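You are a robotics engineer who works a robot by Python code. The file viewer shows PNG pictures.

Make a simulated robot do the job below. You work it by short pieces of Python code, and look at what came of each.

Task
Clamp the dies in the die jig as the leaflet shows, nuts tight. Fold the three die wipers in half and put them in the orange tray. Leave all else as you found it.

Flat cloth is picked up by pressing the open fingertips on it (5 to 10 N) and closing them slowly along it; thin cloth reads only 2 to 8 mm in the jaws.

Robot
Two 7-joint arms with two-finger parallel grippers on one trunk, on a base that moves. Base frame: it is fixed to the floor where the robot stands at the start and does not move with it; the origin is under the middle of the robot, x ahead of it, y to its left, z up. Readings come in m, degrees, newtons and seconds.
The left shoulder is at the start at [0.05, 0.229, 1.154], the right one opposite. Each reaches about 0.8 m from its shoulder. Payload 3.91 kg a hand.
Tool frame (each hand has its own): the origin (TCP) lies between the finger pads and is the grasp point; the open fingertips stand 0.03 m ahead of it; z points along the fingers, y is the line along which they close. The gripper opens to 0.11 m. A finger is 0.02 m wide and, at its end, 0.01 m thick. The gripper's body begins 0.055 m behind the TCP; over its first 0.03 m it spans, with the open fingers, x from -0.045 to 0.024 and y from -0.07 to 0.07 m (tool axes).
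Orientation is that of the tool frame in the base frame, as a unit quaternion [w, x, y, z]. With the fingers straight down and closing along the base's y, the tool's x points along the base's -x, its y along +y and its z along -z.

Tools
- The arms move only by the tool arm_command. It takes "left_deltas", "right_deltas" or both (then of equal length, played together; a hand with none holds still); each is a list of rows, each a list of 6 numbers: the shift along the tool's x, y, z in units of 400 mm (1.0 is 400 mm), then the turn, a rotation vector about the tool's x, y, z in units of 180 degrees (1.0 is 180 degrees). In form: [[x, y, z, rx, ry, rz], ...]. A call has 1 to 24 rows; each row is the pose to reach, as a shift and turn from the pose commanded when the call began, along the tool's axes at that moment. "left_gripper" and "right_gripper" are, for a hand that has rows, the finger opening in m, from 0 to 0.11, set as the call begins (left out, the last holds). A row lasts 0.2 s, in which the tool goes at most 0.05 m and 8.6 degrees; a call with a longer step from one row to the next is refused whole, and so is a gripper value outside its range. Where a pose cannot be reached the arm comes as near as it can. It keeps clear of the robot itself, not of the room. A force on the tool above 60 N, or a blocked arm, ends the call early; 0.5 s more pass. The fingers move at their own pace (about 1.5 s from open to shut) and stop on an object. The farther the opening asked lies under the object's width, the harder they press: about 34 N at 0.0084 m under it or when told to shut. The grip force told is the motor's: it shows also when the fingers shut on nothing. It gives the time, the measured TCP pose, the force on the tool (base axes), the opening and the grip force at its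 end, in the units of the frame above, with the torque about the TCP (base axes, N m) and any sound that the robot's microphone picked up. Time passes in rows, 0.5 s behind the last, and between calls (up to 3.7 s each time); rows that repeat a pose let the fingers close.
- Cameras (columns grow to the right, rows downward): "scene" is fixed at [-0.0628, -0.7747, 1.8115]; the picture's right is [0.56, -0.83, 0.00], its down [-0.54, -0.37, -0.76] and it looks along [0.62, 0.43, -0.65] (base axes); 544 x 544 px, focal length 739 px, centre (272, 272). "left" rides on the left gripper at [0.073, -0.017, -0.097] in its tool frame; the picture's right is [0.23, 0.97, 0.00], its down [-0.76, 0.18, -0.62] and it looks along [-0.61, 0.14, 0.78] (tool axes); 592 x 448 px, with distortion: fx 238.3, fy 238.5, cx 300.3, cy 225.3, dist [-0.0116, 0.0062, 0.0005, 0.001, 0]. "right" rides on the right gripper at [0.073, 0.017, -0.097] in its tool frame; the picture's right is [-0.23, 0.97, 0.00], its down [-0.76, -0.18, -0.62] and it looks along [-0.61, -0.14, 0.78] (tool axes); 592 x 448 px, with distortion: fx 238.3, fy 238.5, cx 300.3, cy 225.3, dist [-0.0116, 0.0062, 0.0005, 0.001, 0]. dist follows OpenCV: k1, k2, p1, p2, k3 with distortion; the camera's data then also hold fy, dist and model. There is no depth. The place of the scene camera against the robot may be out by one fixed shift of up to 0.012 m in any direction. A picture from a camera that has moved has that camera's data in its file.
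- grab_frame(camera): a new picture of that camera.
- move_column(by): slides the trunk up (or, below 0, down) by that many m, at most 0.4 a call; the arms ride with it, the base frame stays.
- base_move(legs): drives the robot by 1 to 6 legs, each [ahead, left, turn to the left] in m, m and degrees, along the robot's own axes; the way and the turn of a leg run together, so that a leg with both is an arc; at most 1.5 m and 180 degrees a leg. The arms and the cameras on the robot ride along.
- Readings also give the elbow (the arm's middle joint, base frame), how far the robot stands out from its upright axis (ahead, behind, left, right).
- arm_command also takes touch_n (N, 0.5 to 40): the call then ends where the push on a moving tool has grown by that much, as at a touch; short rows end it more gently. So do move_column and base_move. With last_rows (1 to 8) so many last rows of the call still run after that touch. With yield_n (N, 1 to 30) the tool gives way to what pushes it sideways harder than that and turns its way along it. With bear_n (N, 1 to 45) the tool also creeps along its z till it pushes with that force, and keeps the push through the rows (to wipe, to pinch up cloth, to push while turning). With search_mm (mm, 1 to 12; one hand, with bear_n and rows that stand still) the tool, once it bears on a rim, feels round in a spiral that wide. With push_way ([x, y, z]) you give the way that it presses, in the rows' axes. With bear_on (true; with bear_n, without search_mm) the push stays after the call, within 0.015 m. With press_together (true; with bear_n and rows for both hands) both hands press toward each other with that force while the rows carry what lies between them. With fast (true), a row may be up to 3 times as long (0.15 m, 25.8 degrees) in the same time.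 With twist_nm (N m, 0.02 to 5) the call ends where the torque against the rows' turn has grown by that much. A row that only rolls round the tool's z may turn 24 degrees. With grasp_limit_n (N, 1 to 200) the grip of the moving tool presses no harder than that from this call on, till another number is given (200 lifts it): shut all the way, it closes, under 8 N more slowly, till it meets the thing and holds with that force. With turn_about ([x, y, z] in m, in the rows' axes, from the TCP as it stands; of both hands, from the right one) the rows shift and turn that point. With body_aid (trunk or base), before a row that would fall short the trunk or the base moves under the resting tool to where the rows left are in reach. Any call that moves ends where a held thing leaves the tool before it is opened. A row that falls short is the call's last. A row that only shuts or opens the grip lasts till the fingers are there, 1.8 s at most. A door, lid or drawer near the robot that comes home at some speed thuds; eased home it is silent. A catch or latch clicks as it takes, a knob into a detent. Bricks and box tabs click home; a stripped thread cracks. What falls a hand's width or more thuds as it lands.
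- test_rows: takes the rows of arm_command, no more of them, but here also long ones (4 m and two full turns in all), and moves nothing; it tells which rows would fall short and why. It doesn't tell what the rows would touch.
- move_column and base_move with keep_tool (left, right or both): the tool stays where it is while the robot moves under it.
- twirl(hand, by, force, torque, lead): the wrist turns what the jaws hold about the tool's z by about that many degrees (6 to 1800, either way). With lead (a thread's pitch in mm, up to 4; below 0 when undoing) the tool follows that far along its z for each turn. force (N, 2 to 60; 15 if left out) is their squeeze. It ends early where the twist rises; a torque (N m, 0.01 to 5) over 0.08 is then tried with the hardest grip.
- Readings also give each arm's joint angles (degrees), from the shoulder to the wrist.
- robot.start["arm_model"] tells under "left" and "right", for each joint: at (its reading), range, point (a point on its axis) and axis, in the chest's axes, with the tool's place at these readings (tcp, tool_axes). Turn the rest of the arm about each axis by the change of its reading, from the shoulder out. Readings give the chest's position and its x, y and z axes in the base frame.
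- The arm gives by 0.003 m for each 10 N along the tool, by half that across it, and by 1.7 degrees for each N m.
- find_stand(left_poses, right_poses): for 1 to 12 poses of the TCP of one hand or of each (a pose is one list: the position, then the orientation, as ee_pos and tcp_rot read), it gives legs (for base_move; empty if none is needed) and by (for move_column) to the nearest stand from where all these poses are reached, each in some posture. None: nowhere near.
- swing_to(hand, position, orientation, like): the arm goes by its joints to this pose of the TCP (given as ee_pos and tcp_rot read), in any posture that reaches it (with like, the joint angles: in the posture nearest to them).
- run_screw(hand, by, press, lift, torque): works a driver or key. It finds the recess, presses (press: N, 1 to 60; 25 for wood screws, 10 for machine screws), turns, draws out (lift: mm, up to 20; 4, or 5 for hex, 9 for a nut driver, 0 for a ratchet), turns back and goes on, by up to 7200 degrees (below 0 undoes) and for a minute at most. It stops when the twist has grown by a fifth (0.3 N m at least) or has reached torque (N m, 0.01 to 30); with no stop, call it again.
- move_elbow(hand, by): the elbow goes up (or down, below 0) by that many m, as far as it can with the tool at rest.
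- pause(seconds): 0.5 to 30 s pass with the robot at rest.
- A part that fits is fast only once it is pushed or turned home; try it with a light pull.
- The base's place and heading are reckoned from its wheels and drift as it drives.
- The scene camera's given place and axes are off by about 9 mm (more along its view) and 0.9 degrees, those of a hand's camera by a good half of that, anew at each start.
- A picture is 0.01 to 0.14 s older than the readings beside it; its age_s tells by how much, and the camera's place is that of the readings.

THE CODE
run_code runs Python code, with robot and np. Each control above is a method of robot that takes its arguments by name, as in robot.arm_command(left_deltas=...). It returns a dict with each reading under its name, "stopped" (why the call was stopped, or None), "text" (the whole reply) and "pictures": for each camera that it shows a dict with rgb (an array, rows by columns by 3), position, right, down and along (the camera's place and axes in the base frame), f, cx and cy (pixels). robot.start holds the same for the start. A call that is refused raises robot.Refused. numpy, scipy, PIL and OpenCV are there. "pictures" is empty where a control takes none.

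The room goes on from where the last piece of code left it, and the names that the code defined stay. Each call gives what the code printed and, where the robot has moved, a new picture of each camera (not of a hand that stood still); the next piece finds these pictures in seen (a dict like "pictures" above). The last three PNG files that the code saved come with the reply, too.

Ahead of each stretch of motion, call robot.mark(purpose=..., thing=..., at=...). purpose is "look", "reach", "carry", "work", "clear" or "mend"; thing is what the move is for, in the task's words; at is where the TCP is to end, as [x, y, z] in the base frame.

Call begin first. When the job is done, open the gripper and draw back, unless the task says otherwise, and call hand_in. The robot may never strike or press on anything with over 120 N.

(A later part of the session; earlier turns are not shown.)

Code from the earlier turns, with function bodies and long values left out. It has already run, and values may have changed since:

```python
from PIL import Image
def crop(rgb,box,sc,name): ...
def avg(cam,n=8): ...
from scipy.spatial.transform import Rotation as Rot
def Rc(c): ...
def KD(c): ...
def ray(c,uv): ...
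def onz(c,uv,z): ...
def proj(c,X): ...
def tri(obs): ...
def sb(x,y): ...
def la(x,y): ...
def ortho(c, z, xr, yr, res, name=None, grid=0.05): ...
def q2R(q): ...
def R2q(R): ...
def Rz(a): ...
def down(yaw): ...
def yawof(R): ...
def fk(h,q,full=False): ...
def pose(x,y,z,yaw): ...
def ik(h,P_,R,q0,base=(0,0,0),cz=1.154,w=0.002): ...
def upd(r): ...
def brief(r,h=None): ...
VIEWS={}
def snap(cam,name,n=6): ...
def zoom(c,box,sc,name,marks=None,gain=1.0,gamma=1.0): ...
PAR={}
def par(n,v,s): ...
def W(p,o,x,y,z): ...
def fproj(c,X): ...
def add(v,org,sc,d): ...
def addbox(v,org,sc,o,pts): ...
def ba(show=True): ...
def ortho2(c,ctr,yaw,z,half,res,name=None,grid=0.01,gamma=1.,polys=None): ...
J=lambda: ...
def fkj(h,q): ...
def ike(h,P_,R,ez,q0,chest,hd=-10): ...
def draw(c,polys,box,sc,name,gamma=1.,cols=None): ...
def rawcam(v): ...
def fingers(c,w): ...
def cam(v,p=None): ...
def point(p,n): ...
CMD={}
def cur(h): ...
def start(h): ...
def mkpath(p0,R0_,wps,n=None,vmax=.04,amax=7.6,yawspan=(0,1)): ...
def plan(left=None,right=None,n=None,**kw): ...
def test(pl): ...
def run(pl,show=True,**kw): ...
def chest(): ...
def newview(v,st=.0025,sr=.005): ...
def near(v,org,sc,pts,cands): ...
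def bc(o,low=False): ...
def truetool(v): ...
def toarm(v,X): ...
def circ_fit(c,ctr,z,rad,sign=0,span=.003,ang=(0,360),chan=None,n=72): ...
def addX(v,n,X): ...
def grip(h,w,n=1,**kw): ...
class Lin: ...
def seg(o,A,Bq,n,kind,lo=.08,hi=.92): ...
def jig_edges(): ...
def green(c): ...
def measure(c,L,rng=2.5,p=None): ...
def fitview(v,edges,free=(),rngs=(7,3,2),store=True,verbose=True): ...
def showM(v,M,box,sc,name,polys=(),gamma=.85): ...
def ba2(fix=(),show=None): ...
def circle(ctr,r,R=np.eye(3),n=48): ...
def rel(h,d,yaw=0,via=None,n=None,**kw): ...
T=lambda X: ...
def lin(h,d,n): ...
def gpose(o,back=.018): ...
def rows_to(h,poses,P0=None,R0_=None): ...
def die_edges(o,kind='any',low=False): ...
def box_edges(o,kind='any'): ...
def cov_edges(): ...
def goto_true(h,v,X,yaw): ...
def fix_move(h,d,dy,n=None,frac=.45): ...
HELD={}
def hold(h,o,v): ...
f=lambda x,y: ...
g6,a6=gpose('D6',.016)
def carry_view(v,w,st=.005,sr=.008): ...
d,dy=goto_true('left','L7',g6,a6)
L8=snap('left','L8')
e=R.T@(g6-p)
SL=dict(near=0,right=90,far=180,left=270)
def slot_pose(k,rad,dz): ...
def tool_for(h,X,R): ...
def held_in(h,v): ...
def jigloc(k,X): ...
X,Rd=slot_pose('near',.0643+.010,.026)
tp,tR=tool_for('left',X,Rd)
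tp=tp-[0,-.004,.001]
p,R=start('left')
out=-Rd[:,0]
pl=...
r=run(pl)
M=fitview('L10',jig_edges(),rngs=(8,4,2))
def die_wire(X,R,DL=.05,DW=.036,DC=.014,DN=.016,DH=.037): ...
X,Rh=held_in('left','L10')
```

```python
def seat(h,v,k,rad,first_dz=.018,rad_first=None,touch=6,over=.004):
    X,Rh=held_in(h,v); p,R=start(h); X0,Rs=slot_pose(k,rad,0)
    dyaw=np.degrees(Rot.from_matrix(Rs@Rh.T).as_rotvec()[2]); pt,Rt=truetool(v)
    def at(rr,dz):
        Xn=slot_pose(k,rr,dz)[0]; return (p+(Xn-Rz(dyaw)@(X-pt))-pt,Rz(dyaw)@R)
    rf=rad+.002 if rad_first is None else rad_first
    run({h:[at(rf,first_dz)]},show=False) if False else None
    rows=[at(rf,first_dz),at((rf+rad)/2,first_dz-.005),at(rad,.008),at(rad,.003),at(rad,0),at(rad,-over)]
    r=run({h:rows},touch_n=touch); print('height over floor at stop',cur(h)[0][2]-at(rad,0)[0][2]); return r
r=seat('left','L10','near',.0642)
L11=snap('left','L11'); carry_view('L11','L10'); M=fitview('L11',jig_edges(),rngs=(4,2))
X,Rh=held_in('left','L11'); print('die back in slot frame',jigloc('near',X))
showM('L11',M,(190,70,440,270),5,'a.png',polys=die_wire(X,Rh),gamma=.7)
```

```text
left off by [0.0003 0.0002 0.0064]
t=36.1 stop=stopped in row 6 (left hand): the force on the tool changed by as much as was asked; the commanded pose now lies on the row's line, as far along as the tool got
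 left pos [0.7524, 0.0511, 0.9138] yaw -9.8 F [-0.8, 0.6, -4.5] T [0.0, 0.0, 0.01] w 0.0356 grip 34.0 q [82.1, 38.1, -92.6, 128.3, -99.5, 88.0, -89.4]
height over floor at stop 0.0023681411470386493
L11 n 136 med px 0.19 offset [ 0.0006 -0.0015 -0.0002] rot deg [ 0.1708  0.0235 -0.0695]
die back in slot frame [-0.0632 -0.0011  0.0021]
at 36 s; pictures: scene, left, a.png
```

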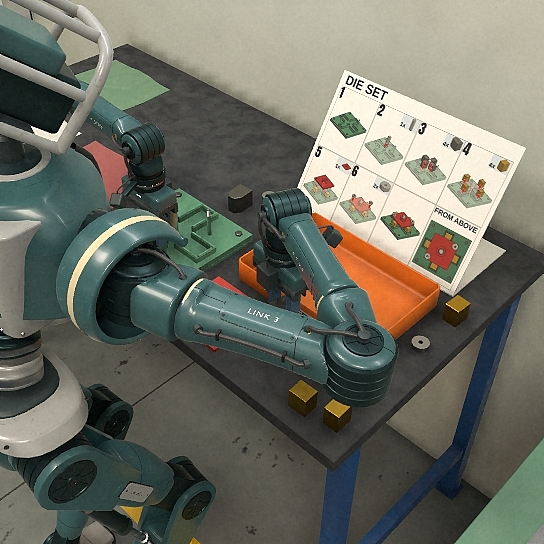

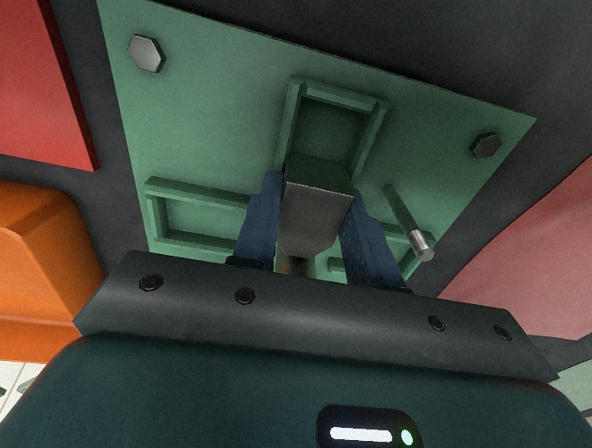

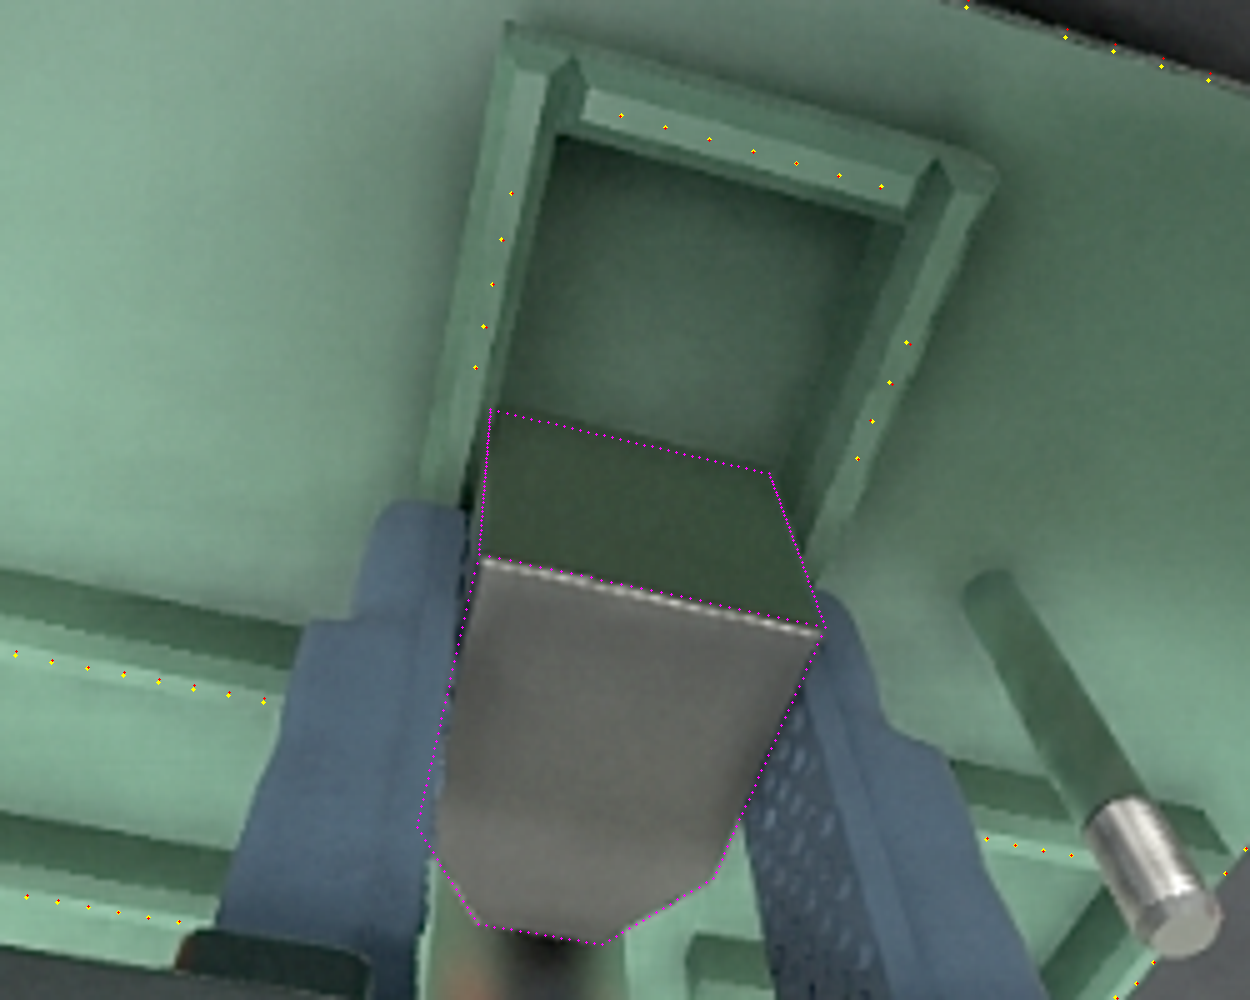

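```python
r=run(lin('left',Rz(-10)@[-.0003,.0006,-.002],1))
```

```text
t=36.5 stop=None
 left pos [0.7522, 0.0514, 0.9136] yaw -9.9 F [0.2, -0.3, -1.2] T [-0.05, -0.07, -0.01] w 0.0356 grip 33.9 q [82.0, 38.3, -92.6, 128.6, -99.8, 87.9, -89.3]
at 37 s; pictures: scene
```

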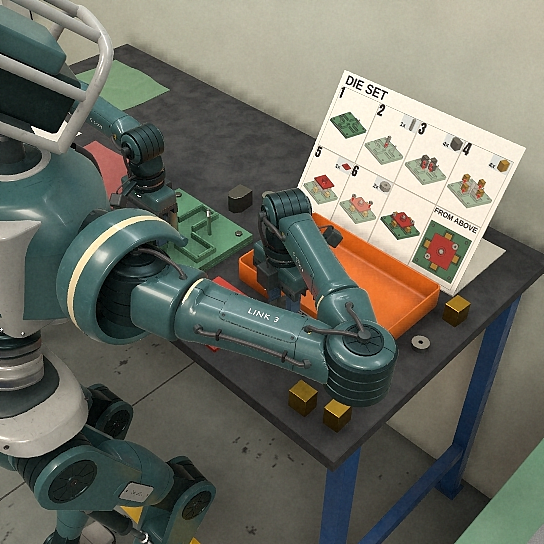

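```python
L12=snap('left','L12',4)
robot.mark(purpose='clear',thing='dies',at=[.752,.051,1.0])
grip('left',.048)
L13=snap('left','L13',4)
def pair(vs,box,sc,name,gamma=.7):
    Image.fromarray(np.hstack([np.array(Image.fromarray((255*(s['rgb']/255.)**gamma).astype(np.uint8)).crop(box).resize((int((box[2]-box[0])*sc),int((box[3]-box[1])*sc)),Image.BICUBIC)) for s in vs])).save(name)
pair([L12,L13],(245,120,385,275),4.6,'a.png')
g3,a3=gpose('D3'); p,R=start('left'); offL=np.array([.002,-.005,.002])
pl=plan(left=dict(p=[p+[0,0,.06],[.81,.04,1.0],g3-offL+[-.015,.004,.085],g3-offL+[0,0,.04]],R=down(a3),dy=a3-yawof(R),span=(.08,1),ein=False),amax=8.45)
t=test(pl); print([(np.round(a,3).tolist(),round(yawof(b))) for a,b in pl['left']])
```

```text
t=38.1 stop=None
 left pos [0.7519, 0.0519, 0.9128] yaw -9.9 F [0.1, -0.2, -0.2] T [0.0, -0.01, 0.01] w 0.0475 grip 0.0 q [81.9, 38.4, -92.7, 128.5, -99.9, 87.8, -89.4]
24 rows: every row is in reach
[([0.752, 0.052, 0.948], -7), ([0.752, 0.052, 0.969], 2), ([0.76, 0.05, 0.983], 10), ([0.772, 0.048, 0.991], 18), ([0.785, 0.045, 0.995], 27), ([0.797, 0.043, 0.999], 35), ([0.809, 0.04, 1.0], 43), ([0.821, 0.038, 1.0], 51), ([0.832, 0.036, 0.999], 60), ([0.843, 0.034, 0.999], 68), ([0.854, 0.032, 0.998], 76), ([0.865, 0.03, 0.997], 85), ([0.876, 0.028, 0.996], 93), ([0.887, 0.027, 0.995], 101), ([0.898, 0.025, 0.993], 110), ([0.909, 0.023, 0.992], 118), ([0.921, 0.021, 0.99], 126), ([0.933, 0.019, 0.988], 134), ([0.946, 0.016, 0.984], 143), ([0.959, 0.014, 0.98], 151), ([0.97, 0.011, 0.97], 159), ([0.977, 0.01, 0.954], 168), ([0.98, 0.009, 0.939], 173), ([0.98, 0.008, 0.931], 176)]
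at 38 s; pictures: scene, left, a.png
```

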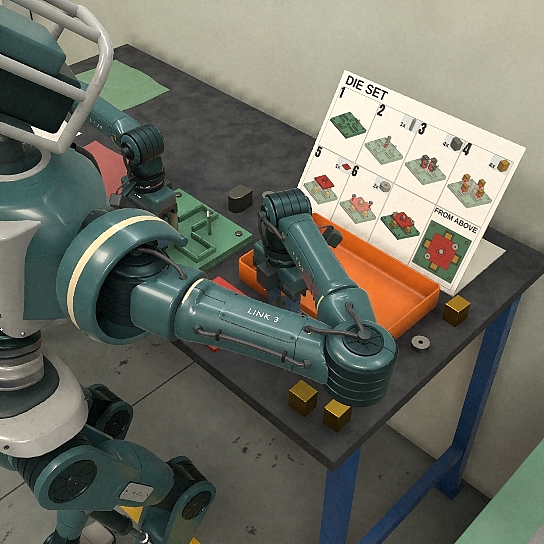

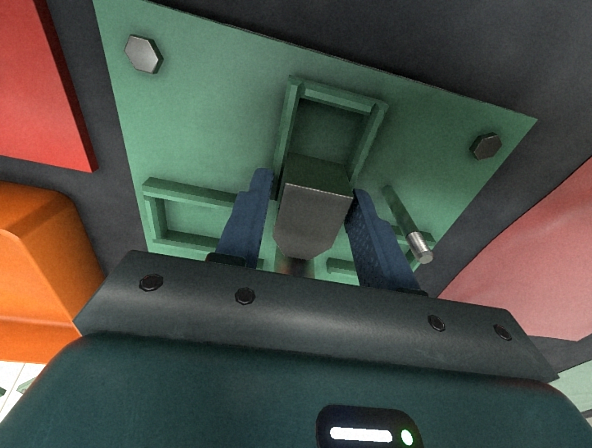

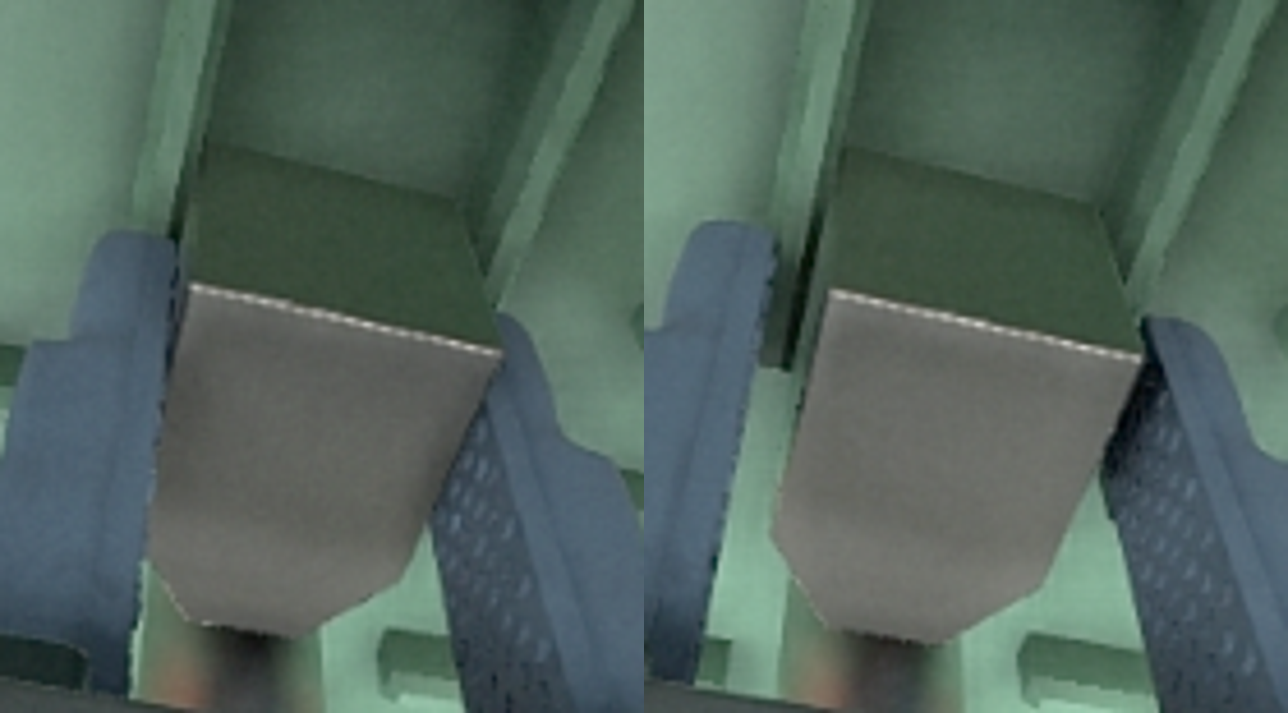

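```python
def reach_obj(h,o,yaw,via,off,w,dy=None,span=(.1,.95),hover=.04,**kw):
    g,a=gpose(o); p,R=start(h)
    pl=plan(**{h:dict(p=list(via)+[g-off+[0,0,hover]],R=down(yaw),dy=dy,span=span,**kw)})
    t=test(pl); assert 'every row' in t
    return pl,g
pl,g3=reach_obj('left','D3',a3-180,[p+[0,0,.065],[.81,.04,1.008],g3-offL+[-.02,.004,.09]],offL,.054)
robot.mark(purpose='reach',thing='dies',at=[float(a) for a in g3-offL])
r=run(pl)
L14=snap('left','L14'); carry_view('L14','L6')
M=fitview('L14',jig_edges()+die_edges('D3','bright'),rngs=(8,5,3,2))
d,dy=goto_true('left','L14',g3,a3-180); print(d,dy)
showM('L14',M,(150,0,500,280),3.6,'a.png')
```

```text
10 rows: every row is in reach
t=40.5 stop=None
 left pos [0.9801, 0.0082, 0.9297] yaw -4.0 F [0.1, 0.3, -0.3] T [-0.04, 0.02, 0.0] w 0.0475 grip 0.0 q [85.2, 20.6, -88.6, 70.8, -94.0, 88.5, -123.8]

Python died in this piece (out of memory, or a crash in a library). The names are as they were before it; the robot is as its last call left it.
at 41 s; pictures: scene, left
```

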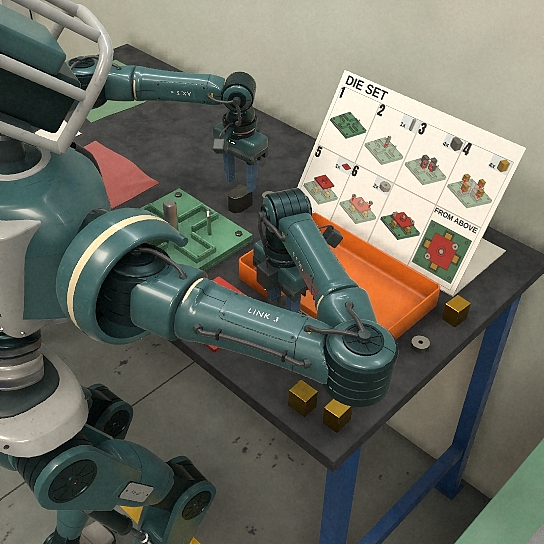

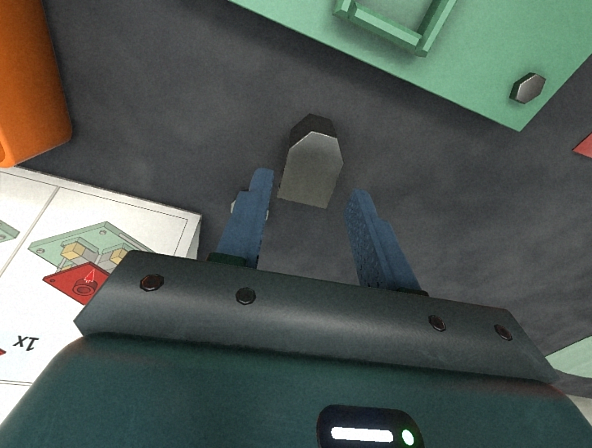

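```python
_measure=measure
def measure(c,L,rng=2.5,p=None):
    X=L.X(PAR if p is None else p); Y=(X-c['position'])@c['R']; uv=fproj(c,X); H,Wd=c['rgb'].shape[:2]
    m=(Y[:,2]>.03)&(np.abs(Y[:,:2]).max(1)<1.5*np.abs(Y[:,2]))&(uv[:,0]>5)&(uv[:,0]<Wd-5)&(uv[:,1]>5)&(uv[:,1]<H-5)
    if m.sum()==0: return L.sub(m),np.zeros((0,2)),np.zeros((0,2))
    return _measure(c,L.sub(m),rng,p)
r=robot.grab_frame(camera='left'); print(list(r.keys()))
if 'left_ee_pos' not in r: r=robot.pause(seconds=.5)
upd(r); brief(r)
g3,a3=gpose('D3'); CMD['left']=(g3-offL+[0,0,.04],down(a3-180)); print(CMD['left'][0])
def reach_obj(h,o,yaw,via,off,dy=None,span=(.1,.95),hover=.04,**kw):
    g,a=gpose(o); p,R=start(h)
    pl=plan(**{h:dict(p=list(via)+[g-off+[0,0,hover]],R=down(yaw),dy=dy,span=span,**kw)})
    t=test(pl); assert 'every row' in t
    return pl,g
L14=snap('left','L14'); carry_view('L14','L6')
M=fitview('L14',jig_edges()+die_edges('D3','bright'),rngs=(8,5,3,2))
d,dy=goto_true('left','L14',g3,a3-180); print(d,dy)
showM('L14',M,(150,0,500,280),3.2,'a.png')
```

```text
['stopped', 'text', 'taken', 'pictures']
t=41.0 stop=None
 left pos [0.9797, 0.008, 0.9299] yaw -4.0 F [0.1, 0.1, -0.2] T [-0.01, 0.02, 0.0] w 0.0475 grip 0.1 q [85.2, 20.6, -88.6, 71.0, -94.1, 88.4, -123.7]
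 right pos [0.6824, -0.3048, 0.958] yaw 160.8 F [0.0, 0.0, -5.1] T [0.0, -0.02, 0.0] w 0.0356 grip 34.1 q [80.8, 72.3, -81.5, 136.3, -92.3, 91.7, 73.0]
[0.9805 0.0084 0.9313]
L14 n 93 med px 0.13 offset [ 0.0013 -0.0047  0.0013] rot deg [-0.2085  0.3128  0.0298]
[ 0.0014  0.0001 -0.0379] -0.1253343681569561
at 41 s; pictures: scene, a.png
```

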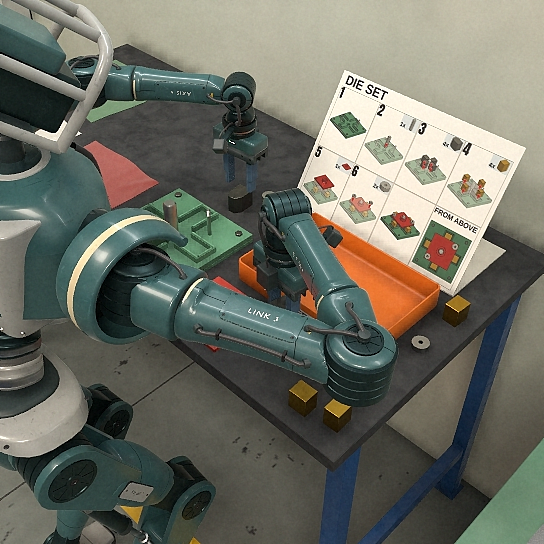

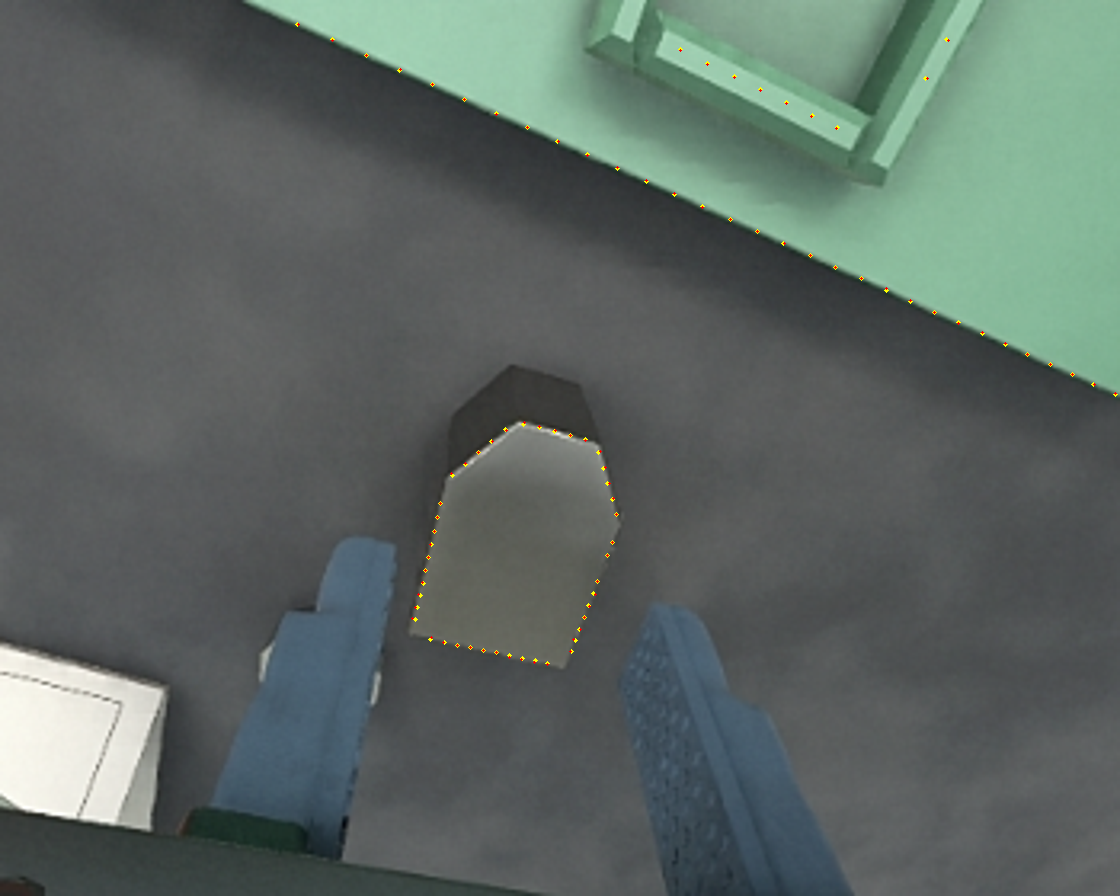

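```python
NV=[20]
def vname(h): NV[0]+=1; return h[0].upper()+str(NV[0])
def edges_of(o): return die_edges(o,'bright') if o[0]=='D' else box_edges(o,'any')
def pick(h,o,v,yaw,thing,extra=(),dz=.001,tol=.0025):
    g,a=gpose(o); g=g+[0,0,dz]; d,dy=goto_true(h,v,g,yaw)
    robot.mark(purpose='reach',thing=thing,at=[float(x) for x in cur(h)[0]+d])
    r=run(fix_move(h,d,dy,n=4))
    w=vname(h); snap(h,w); carry_view(w,v); M=fitview(w,edges_of(o)+list(extra),rngs=(5,3,2)); p,R=truetool(w); e=R.T@(g-p); print('in tool',e,(yaw-yawof(R)+180)%360-180)
    if np.abs(e).max()>tol or r['stopped'] or sum(len(m[1]) for m in M)<20:
        showM(w,M,(200,90,420,280),5,'a.png'); raise RuntimeError('check the grasp')
    grip(h,0); hold(h,o,w); w2=vname(h); snap(h,w2,4); pair([VIEWS[w],VIEWS[w2]],(230,125,380,275),3,'b.png'); return w,w2
def hover_slot(h,k,off,via,rad,dz,thing,dy=None,span=(.15,.85),**kw):
    X,Rd=slot_pose(k,rad,dz); tp,tR=tool_for(h,X,Rd); tp=tp-off
    pl=plan(**{h:dict(p=via(tp,-Rd[:,0])+[tp],R=down(yawof(tR)),dy=dy,span=span,**kw)}); t=test(pl); assert 'every row' in t
    print([np.round(a,3).tolist() for a,b in pl[h]])
    robot.mark(purpose='carry',thing=thing,at=[float(a) for a in tp-[0,0,dz]])
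    run(pl); return look_slot(h,k)
def look_slot(h,k,prev=None,wire=die_wire):
    v=vname(h); snap(h,v)
    if prev: carry_view(v,prev)
    else: newview(v,.004,.006)
    M=fitview(v,jig_edges(),rngs=(8,4,2) if not prev else (4,2))
    X,Rh=held_in(h,v); print('held in slot frame',jigloc(k,X),'rot err',np.degrees(Rot.from_matrix(Rh@slot_pose(k,0,0)[1].T).as_rotvec()))
    showM(v,M,(130,20,490,280),3.4,'a.png',polys=wire(X,Rh),gamma=.75); return v
w,w2=pick('left','D3','L14',a3-180,'dies',extra=jig_edges())
p,R=start('left')
v=hover_slot('left','left',np.array([.0005,-.0015,0]),lambda tp,out:[p+[0,0,.04],[.92,.06,.97],tp+out*.012+[.012,0,.025]],.0743,.028,'dies')
```

```text
left off by [-0.0011 -0.0004 -0.0017]
t=42.3 stop=None
 left pos [0.9808, 0.0081, 0.8927] yaw -4.0 F [0.2, 0.0, -0.3] T [-0.01, 0.04, 0.01] w 0.0475 grip 0.1 q [81.9, 19.9, -90.1, 69.2, -96.1, 84.9, -124.5]
L21 n 83 med px 0.22 offset [ 0.0016 -0.005   0.0013] rot deg [-0.0679  0.4884  0.0499]
in tool [-0.      0.0003 -0.0003] -0.14587805276360655
t=42.8 stop=None
 left pos [0.9811, 0.0076, 0.8932] yaw -4.4 F [0.2, -1.9, 0.4] T [-0.05, 0.11, 0.02] w 0.0356 grip 33.3 q [82.0, 19.9, -90.1, 69.2, -96.0, 84.9, -124.8]
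14 rows: every row is in reach
[[0.982, 0.009, 0.916], [0.975, 0.015, 0.948], [0.961, 0.027, 0.958], [0.948, 0.038, 0.964], [0.937, 0.048, 0.968], [0.925, 0.057, 0.97], [0.913, 0.065, 0.97], [0.901, 0.073, 0.97], [0.888, 0.081, 0.97], [0.874, 0.089, 0.969], [0.857, 0.098, 0.969], [0.834, 0.109, 0.967], [0.813, 0.106, 0.951], [0.81, 0.099, 0.941]]
t=46.0 stop=None
 left pos [0.8093, 0.0993, 0.939] yaw 80.2 F [0.1, 0.3, -5.2] T [0.0, 0.02, 0.01] w 0.0356 grip 33.8 q [83.5, 48.0, -87.9, 122.9, -95.1, 90.2, -15.0]
L23 n 113 med px 0.07 offset [ 0.0021 -0.0043  0.0001] rot deg [-0.0657 -0.1263  0.0186]
held in slot frame [-0.0722  0.0017  0.0267] rot err [ 0.6865 -0.2515  0.0708]
at 46 s; pictures: scene, left, b.png, a.png
```

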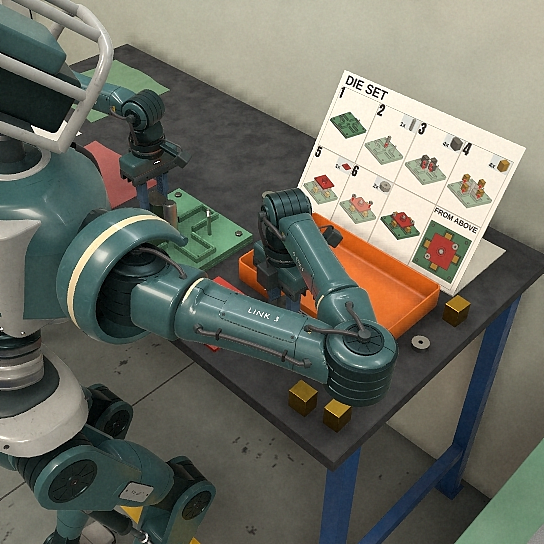

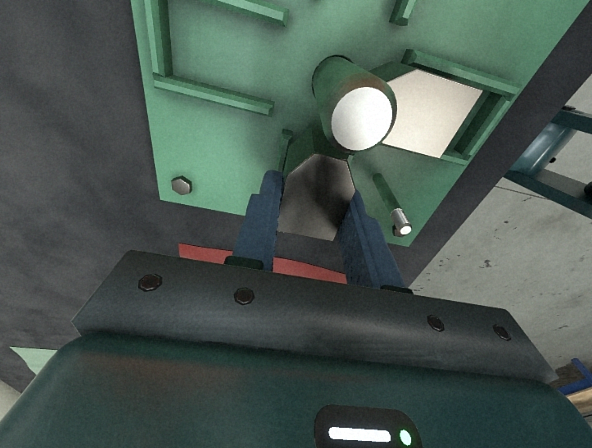

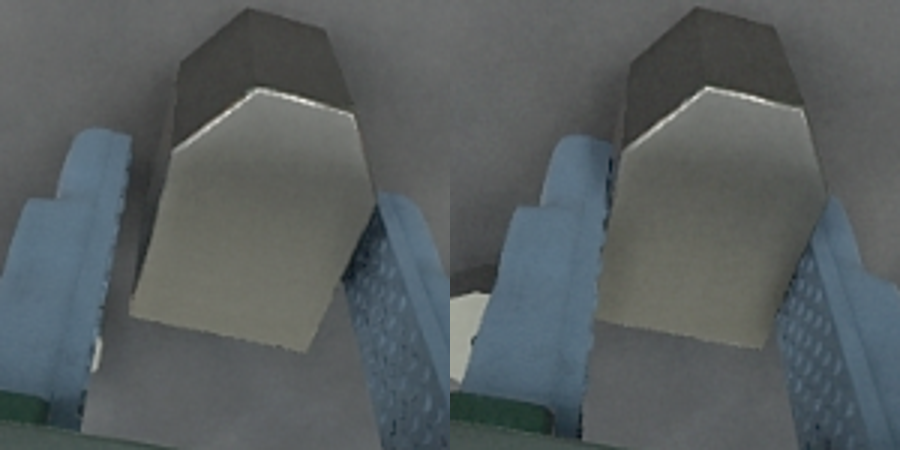

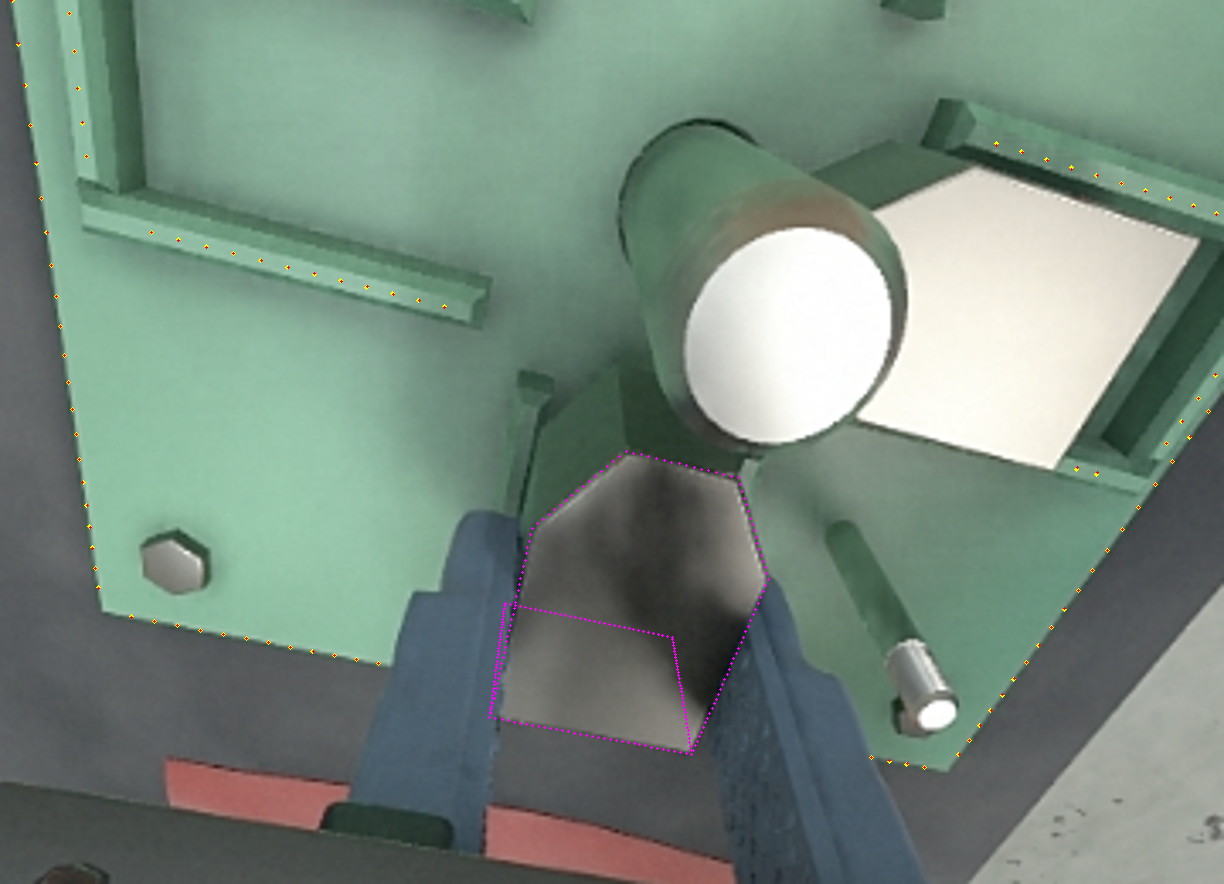

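```python
r=seat('left',v,'left',.0644,first_dz=.020,over=.003)
v2=look_slot('left','left',v)
```

```text
left off by [0.0001 0.     0.004 ]
t=48.1 stop=stopped in row 6 (left hand): the force on the tool changed by as much as was asked; the commanded pose now lies on the row's line, as far along as the tool got
 left pos [0.8069, 0.0921, 0.9151] yaw 80.2 F [-0.3, 0.2, -5.1] T [0.04, 0.05, 0.02] w 0.0356 grip 34.0 q [80.8, 46.5, -89.6, 122.2, -98.7, 88.2, -14.0]
height over floor at stop 0.0010444454040907658
L24 n 118 med px 0.1 offset [ 0.0019 -0.0042  0.0001] rot deg [ 0.0115 -0.1814 -0.0036]
held in slot frame [-0.0647  0.0003  0.0027] rot err [ 0.6898 -0.2191  0.0483]
at 48 s; pictures: scene, left, a.png
```

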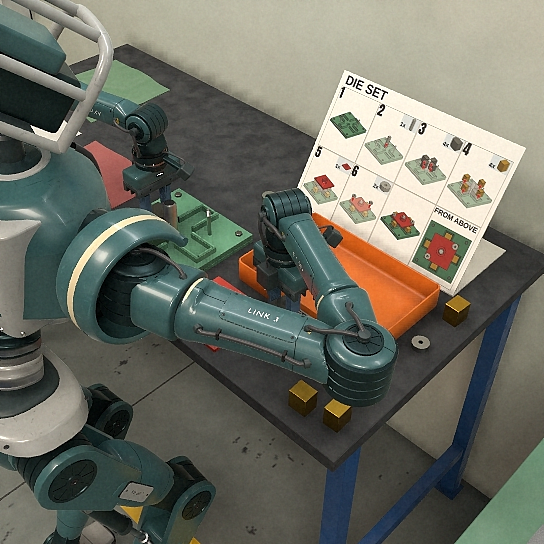

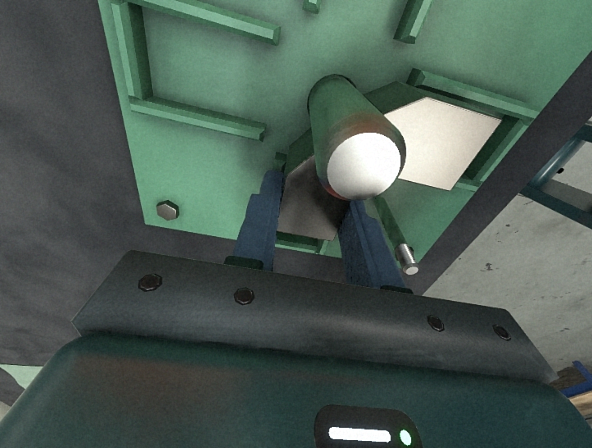

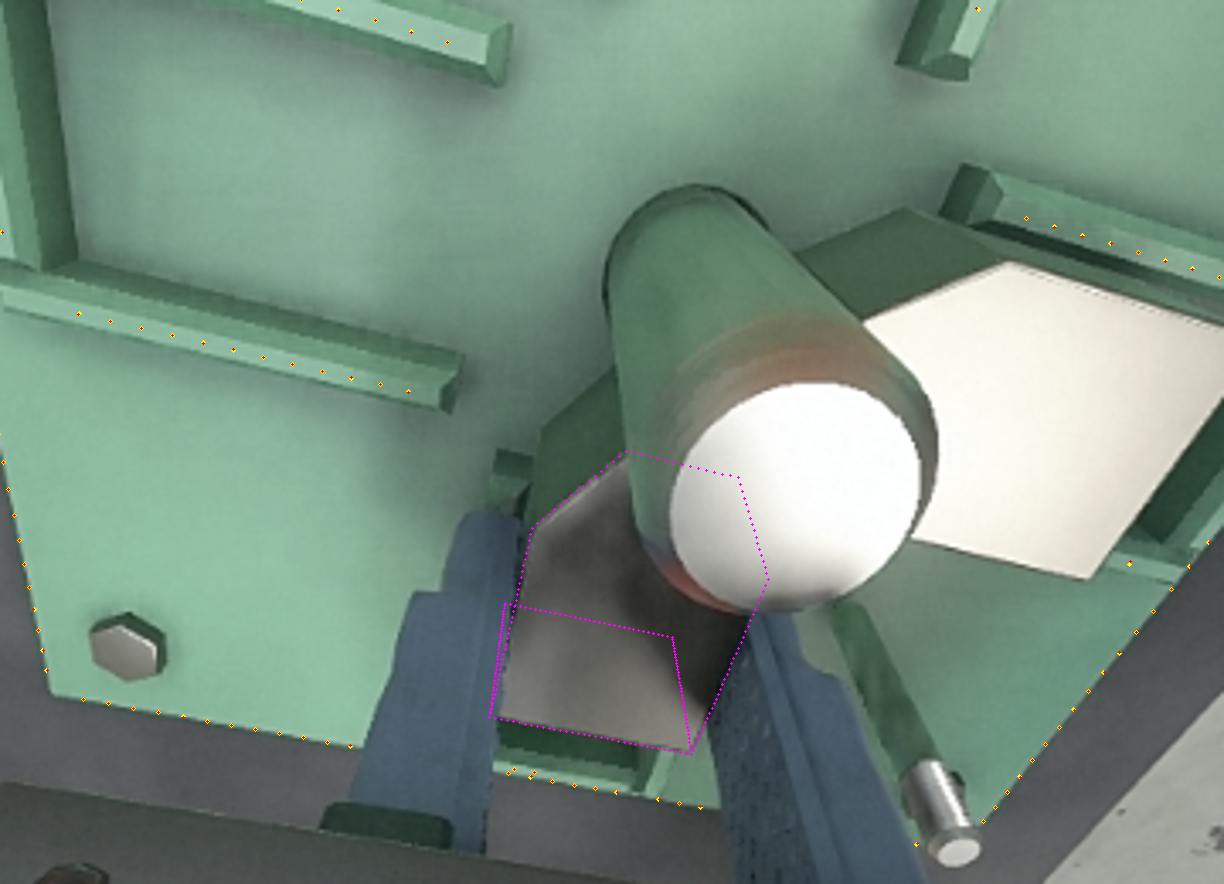

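```python
robot.mark(purpose='clear',thing='dies',at=[.92,.40,1.02])
grip('left',.048)
pL,RL=start('left'); pR,RR=start('right')
X,Rd=slot_pose('far',.0743,.028); tp,tR=tool_for('right',X,Rd); tp=tp-np.array([.001,.003,.002]); out=-Rd[:,0]
pl=plan(left=dict(p=[pL+[0,.001,.06],[.84,.20,1.01],[.92,.40,1.02]],R=down(50),span=(.2,1)),
        right=dict(p=[[.72,-.24,.995],[.83,-.05,1.015],tp+out*.003+[0,0,.055],tp],R=down(yawof(tR))))
t=test(pl); assert 'every row' in t
for (a,_),(b,_) in zip(pl['left'],pl['right']): print(np.round(a,3),np.round(b,3))
robot.mark(purpose='carry',thing='dies',at=[float(a) for a in tp-[0,0,.026]])
run(pl); v=look_slot('right','far')
```

```text
t=48.7 stop=None
 left pos [0.8072, 0.0917, 0.9153] yaw 80.2 F [-0.1, 0.0, -0.4] T [0.01, -0.01, 0.0] w 0.0475 grip 0.1 q [80.8, 46.4, -89.6, 122.1, -98.7, 88.2, -14.0]
12 rows: every row is in reach
[0.807 0.092 0.934] [ 0.691 -0.289  0.97 ]
[0.807 0.093 0.972] [ 0.71  -0.257  0.99 ]
[0.815 0.119 0.994] [ 0.732 -0.221  0.999]
[0.825 0.154 1.003] [ 0.754 -0.185  1.005]
[0.837 0.19  1.009] [ 0.776 -0.149  1.009]
[0.849 0.225 1.012] [ 0.798 -0.112  1.012]
[0.862 0.261 1.015] [ 0.819 -0.074  1.015]
[0.876 0.296 1.017] [ 0.836 -0.035  1.014]
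[0.89  0.331 1.019] [0.85  0.004 1.008]
[0.905 0.365 1.02 ] [0.858 0.029 0.982]
[0.915 0.39  1.02 ] [0.857 0.029 0.952]
[0.92 0.4  1.02] [0.855 0.029 0.939]
t=52.2 stop=None
 left pos [0.9207, 0.3999, 1.0192] yaw 50.0 F [0.2, 0.1, -0.1] T [-0.01, 0.03, 0.0] w 0.0475 grip 0.1 q [89.7, 77.9, -79.9, 91.4, -89.5, 99.7, -106.5]
t=52.2 stop=None
 right pos [0.8556, 0.0296, 0.9395] yaw 169.7 F [0.0, -0.4, -5.0] T [0.04, -0.02, 0.01] w 0.0356 grip 34.0 q [84.8, -3.3, -88.3, 77.2, -95.3, 90.7, 80.8]
R25 n 140 med px 0.11 offset [0.0042 0.0019 0.0024] rot deg [ 0.6964 -0.185  -0.2084]
held in slot frame [-0.0773 -0.0003  0.0288] rot err [ 0.8698  0.4342 -0.2487]
at 52 s; pictures: scene, right, left, a.png
```

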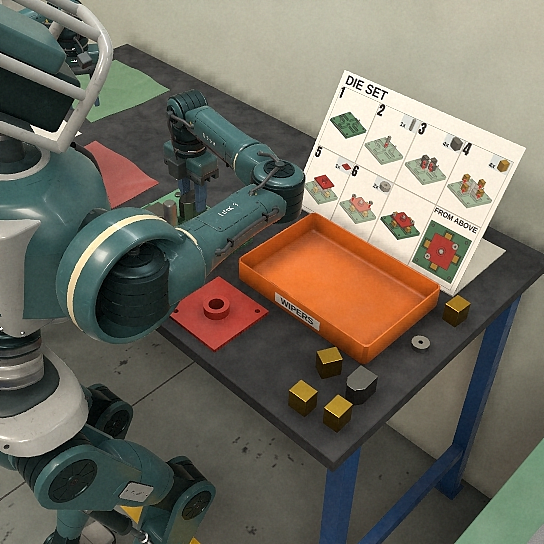

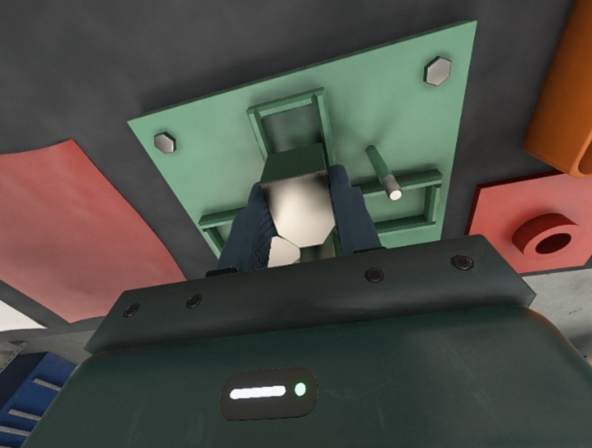

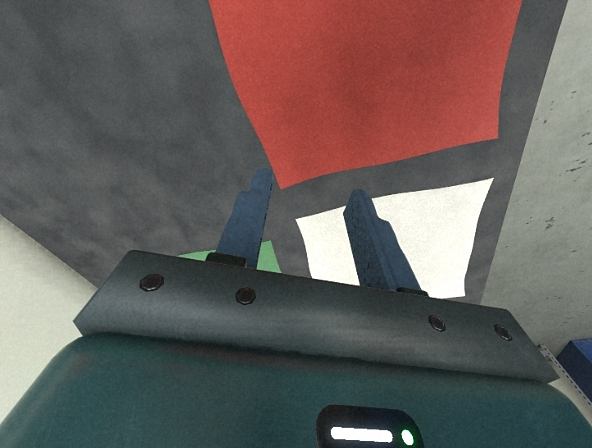

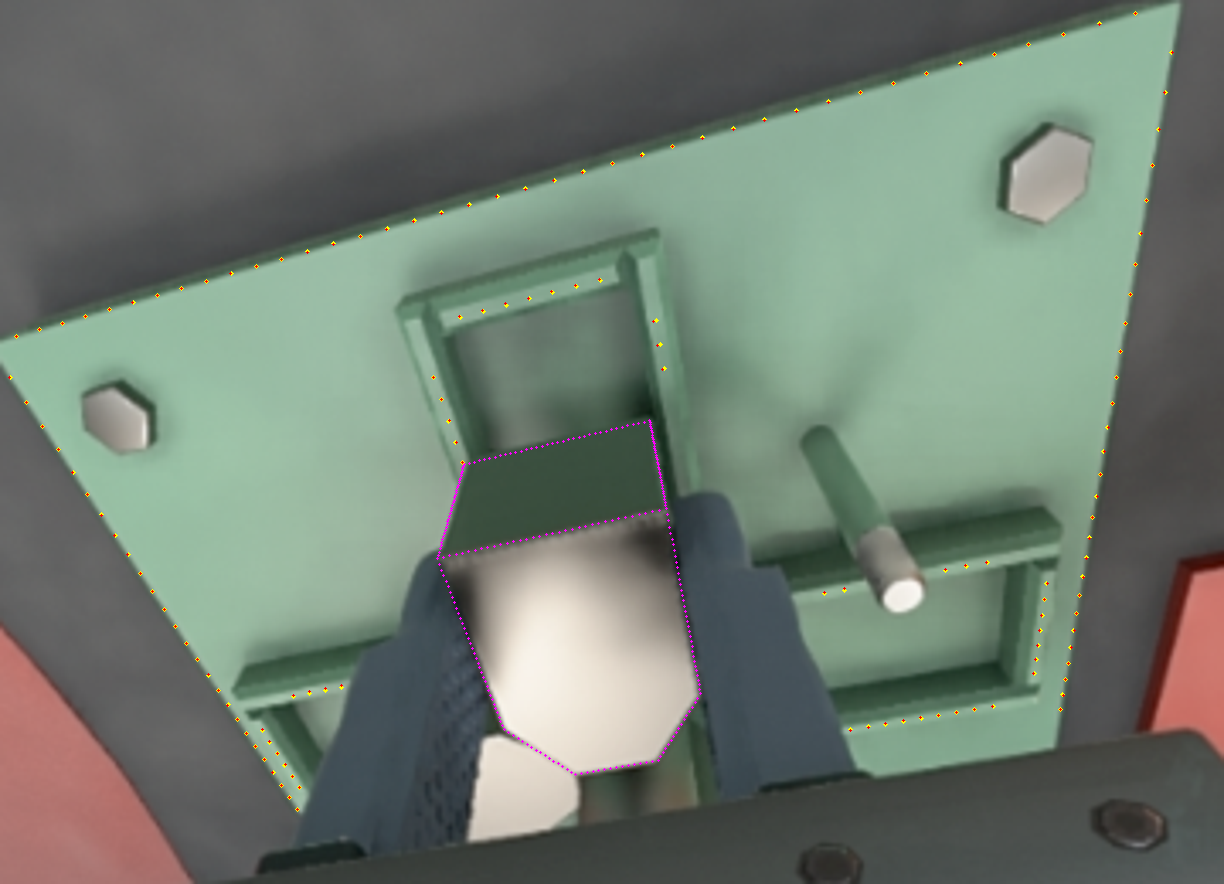

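```python
r=seat('right',v,'far',.0647,first_dz=.020,over=.003)
v2=look_slot('right','far',v)
```

```text
right off by [0.0001 0.0006 0.006 ]
t=54.5 stop=stopped in row 6 (right hand): the force on the tool changed by as much as was asked; the commanded pose now lies on the row's line, as far along as the tool got
 right pos [0.8431, 0.0317, 0.9132] yaw 170.2 F [0.0, 0.3, -4.2] T [-0.1, -0.01, 0.0] w 0.0356 grip 33.9 q [82.3, -2.8, -90.5, 79.7, -97.4, 88.4, 82.5]
height over floor at stop 0.0029881344319371284
R26 n 124 med px 0.1 offset [0.004  0.0013 0.002 ] rot deg [ 0.914  -0.237  -0.2006]
held in slot frame [-0.0646  0.0001  0.0021] rot err [1.0737 0.2638 0.3302]
at 55 s; pictures: scene, right, a.png
```

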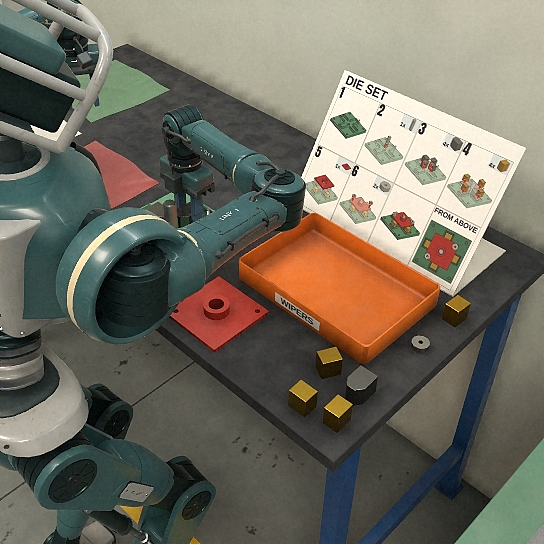

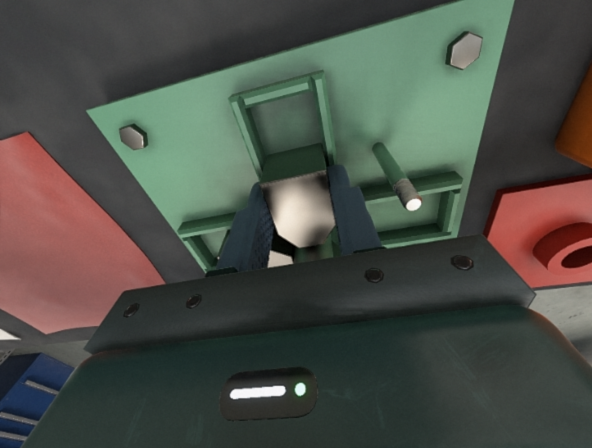

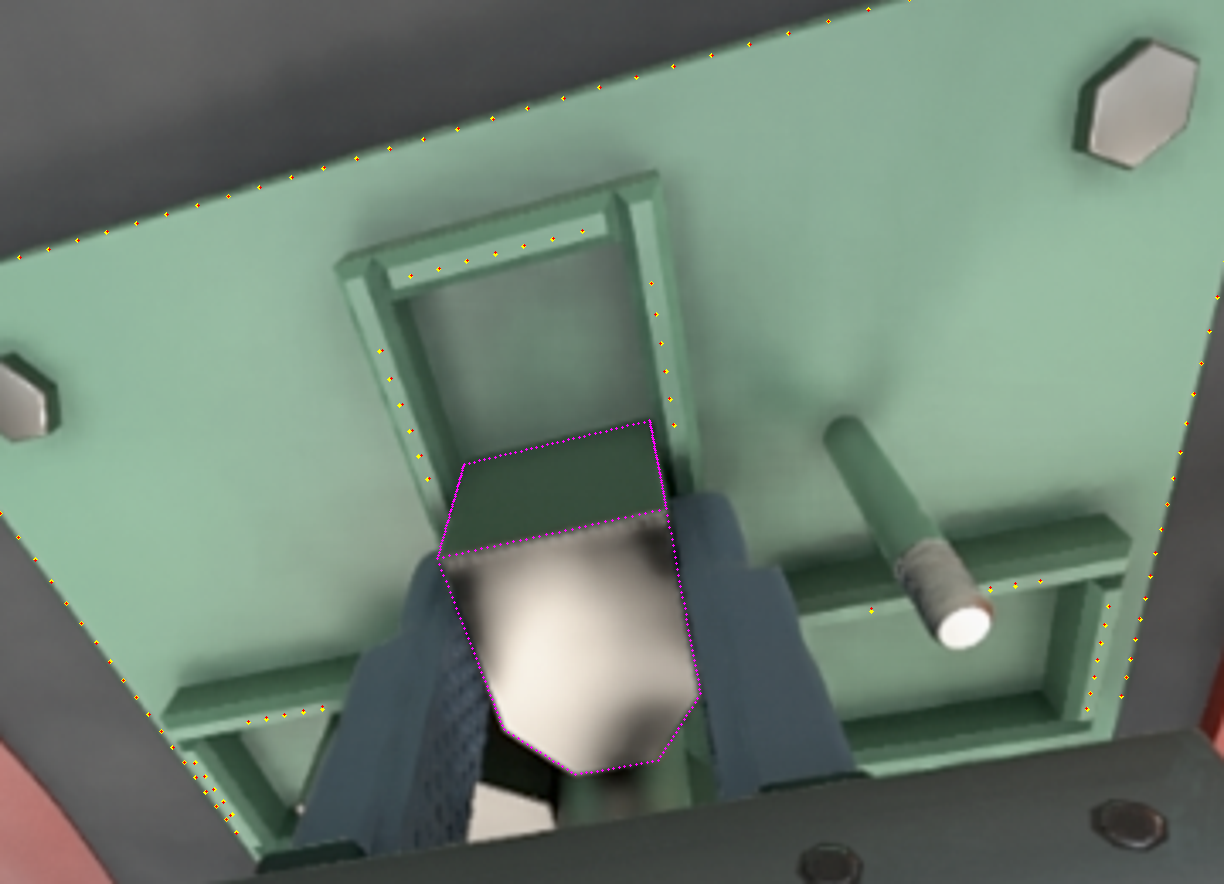

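```python
robot.mark(purpose='clear',thing='dies',at=[.843,.032,.99])
grip('right',.048)
p,R=start('right'); g2,a2=gpose('D2'); offR=np.array([.005,.0035,.0015])
g,_=gpose('D2')
pl=plan(right=dict(p=[p+[0,0,.065],[.815,-.07,1.0],g-offR+[.015,.05,.09],g-offR+[0,0,.04]],R=down(a2-180),dy=(a2-180)-(yawof(R)-360),span=(.05,1),ein=False),amax=8.45)
t=test(pl); print([(np.round(a,3).tolist(),round(yawof(b))) for a,b in pl['right']])
```

```text
t=55.1 stop=None
 right pos [0.8433, 0.0318, 0.9135] yaw 170.2 F [0.3, 0.2, 0.3] T [-0.01, 0.04, 0.0] w 0.0475 grip 0.0 q [82.3, -2.8, -90.5, 79.7, -97.4, 88.4, 82.4]
24 rows: every row is in reach
[([0.843, 0.032, 0.956], 172), ([0.84, 0.018, 0.988], -180), ([0.831, -0.013, 0.995], -172), ([0.823, -0.041, 0.999], -164), ([0.816, -0.067, 1.0], -155), ([0.809, -0.09, 1.0], -147), ([0.801, -0.113, 1.0], -139), ([0.793, -0.134, 0.999], -131), ([0.786, -0.155, 0.999], -123), ([0.778, -0.176, 0.998], -115), ([0.77, -0.196, 0.998], -106), ([0.763, -0.216, 0.997], -98), ([0.755, -0.236, 0.997], -90), ([0.747, -0.256, 0.996], -82), ([0.739, -0.276, 0.995], -74), ([0.731, -0.297, 0.994], -65), ([0.723, -0.318, 0.992], -57), ([0.714, -0.341, 0.991], -49), ([0.705, -0.364, 0.989], -41), ([0.696, -0.39, 0.986], -33), ([0.686, -0.418, 0.982], -25), ([0.677, -0.446, 0.965], -16), ([0.672, -0.463, 0.942], -11), ([0.67, -0.47, 0.932], -9)]
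at 55 s; pictures: scene, right
```

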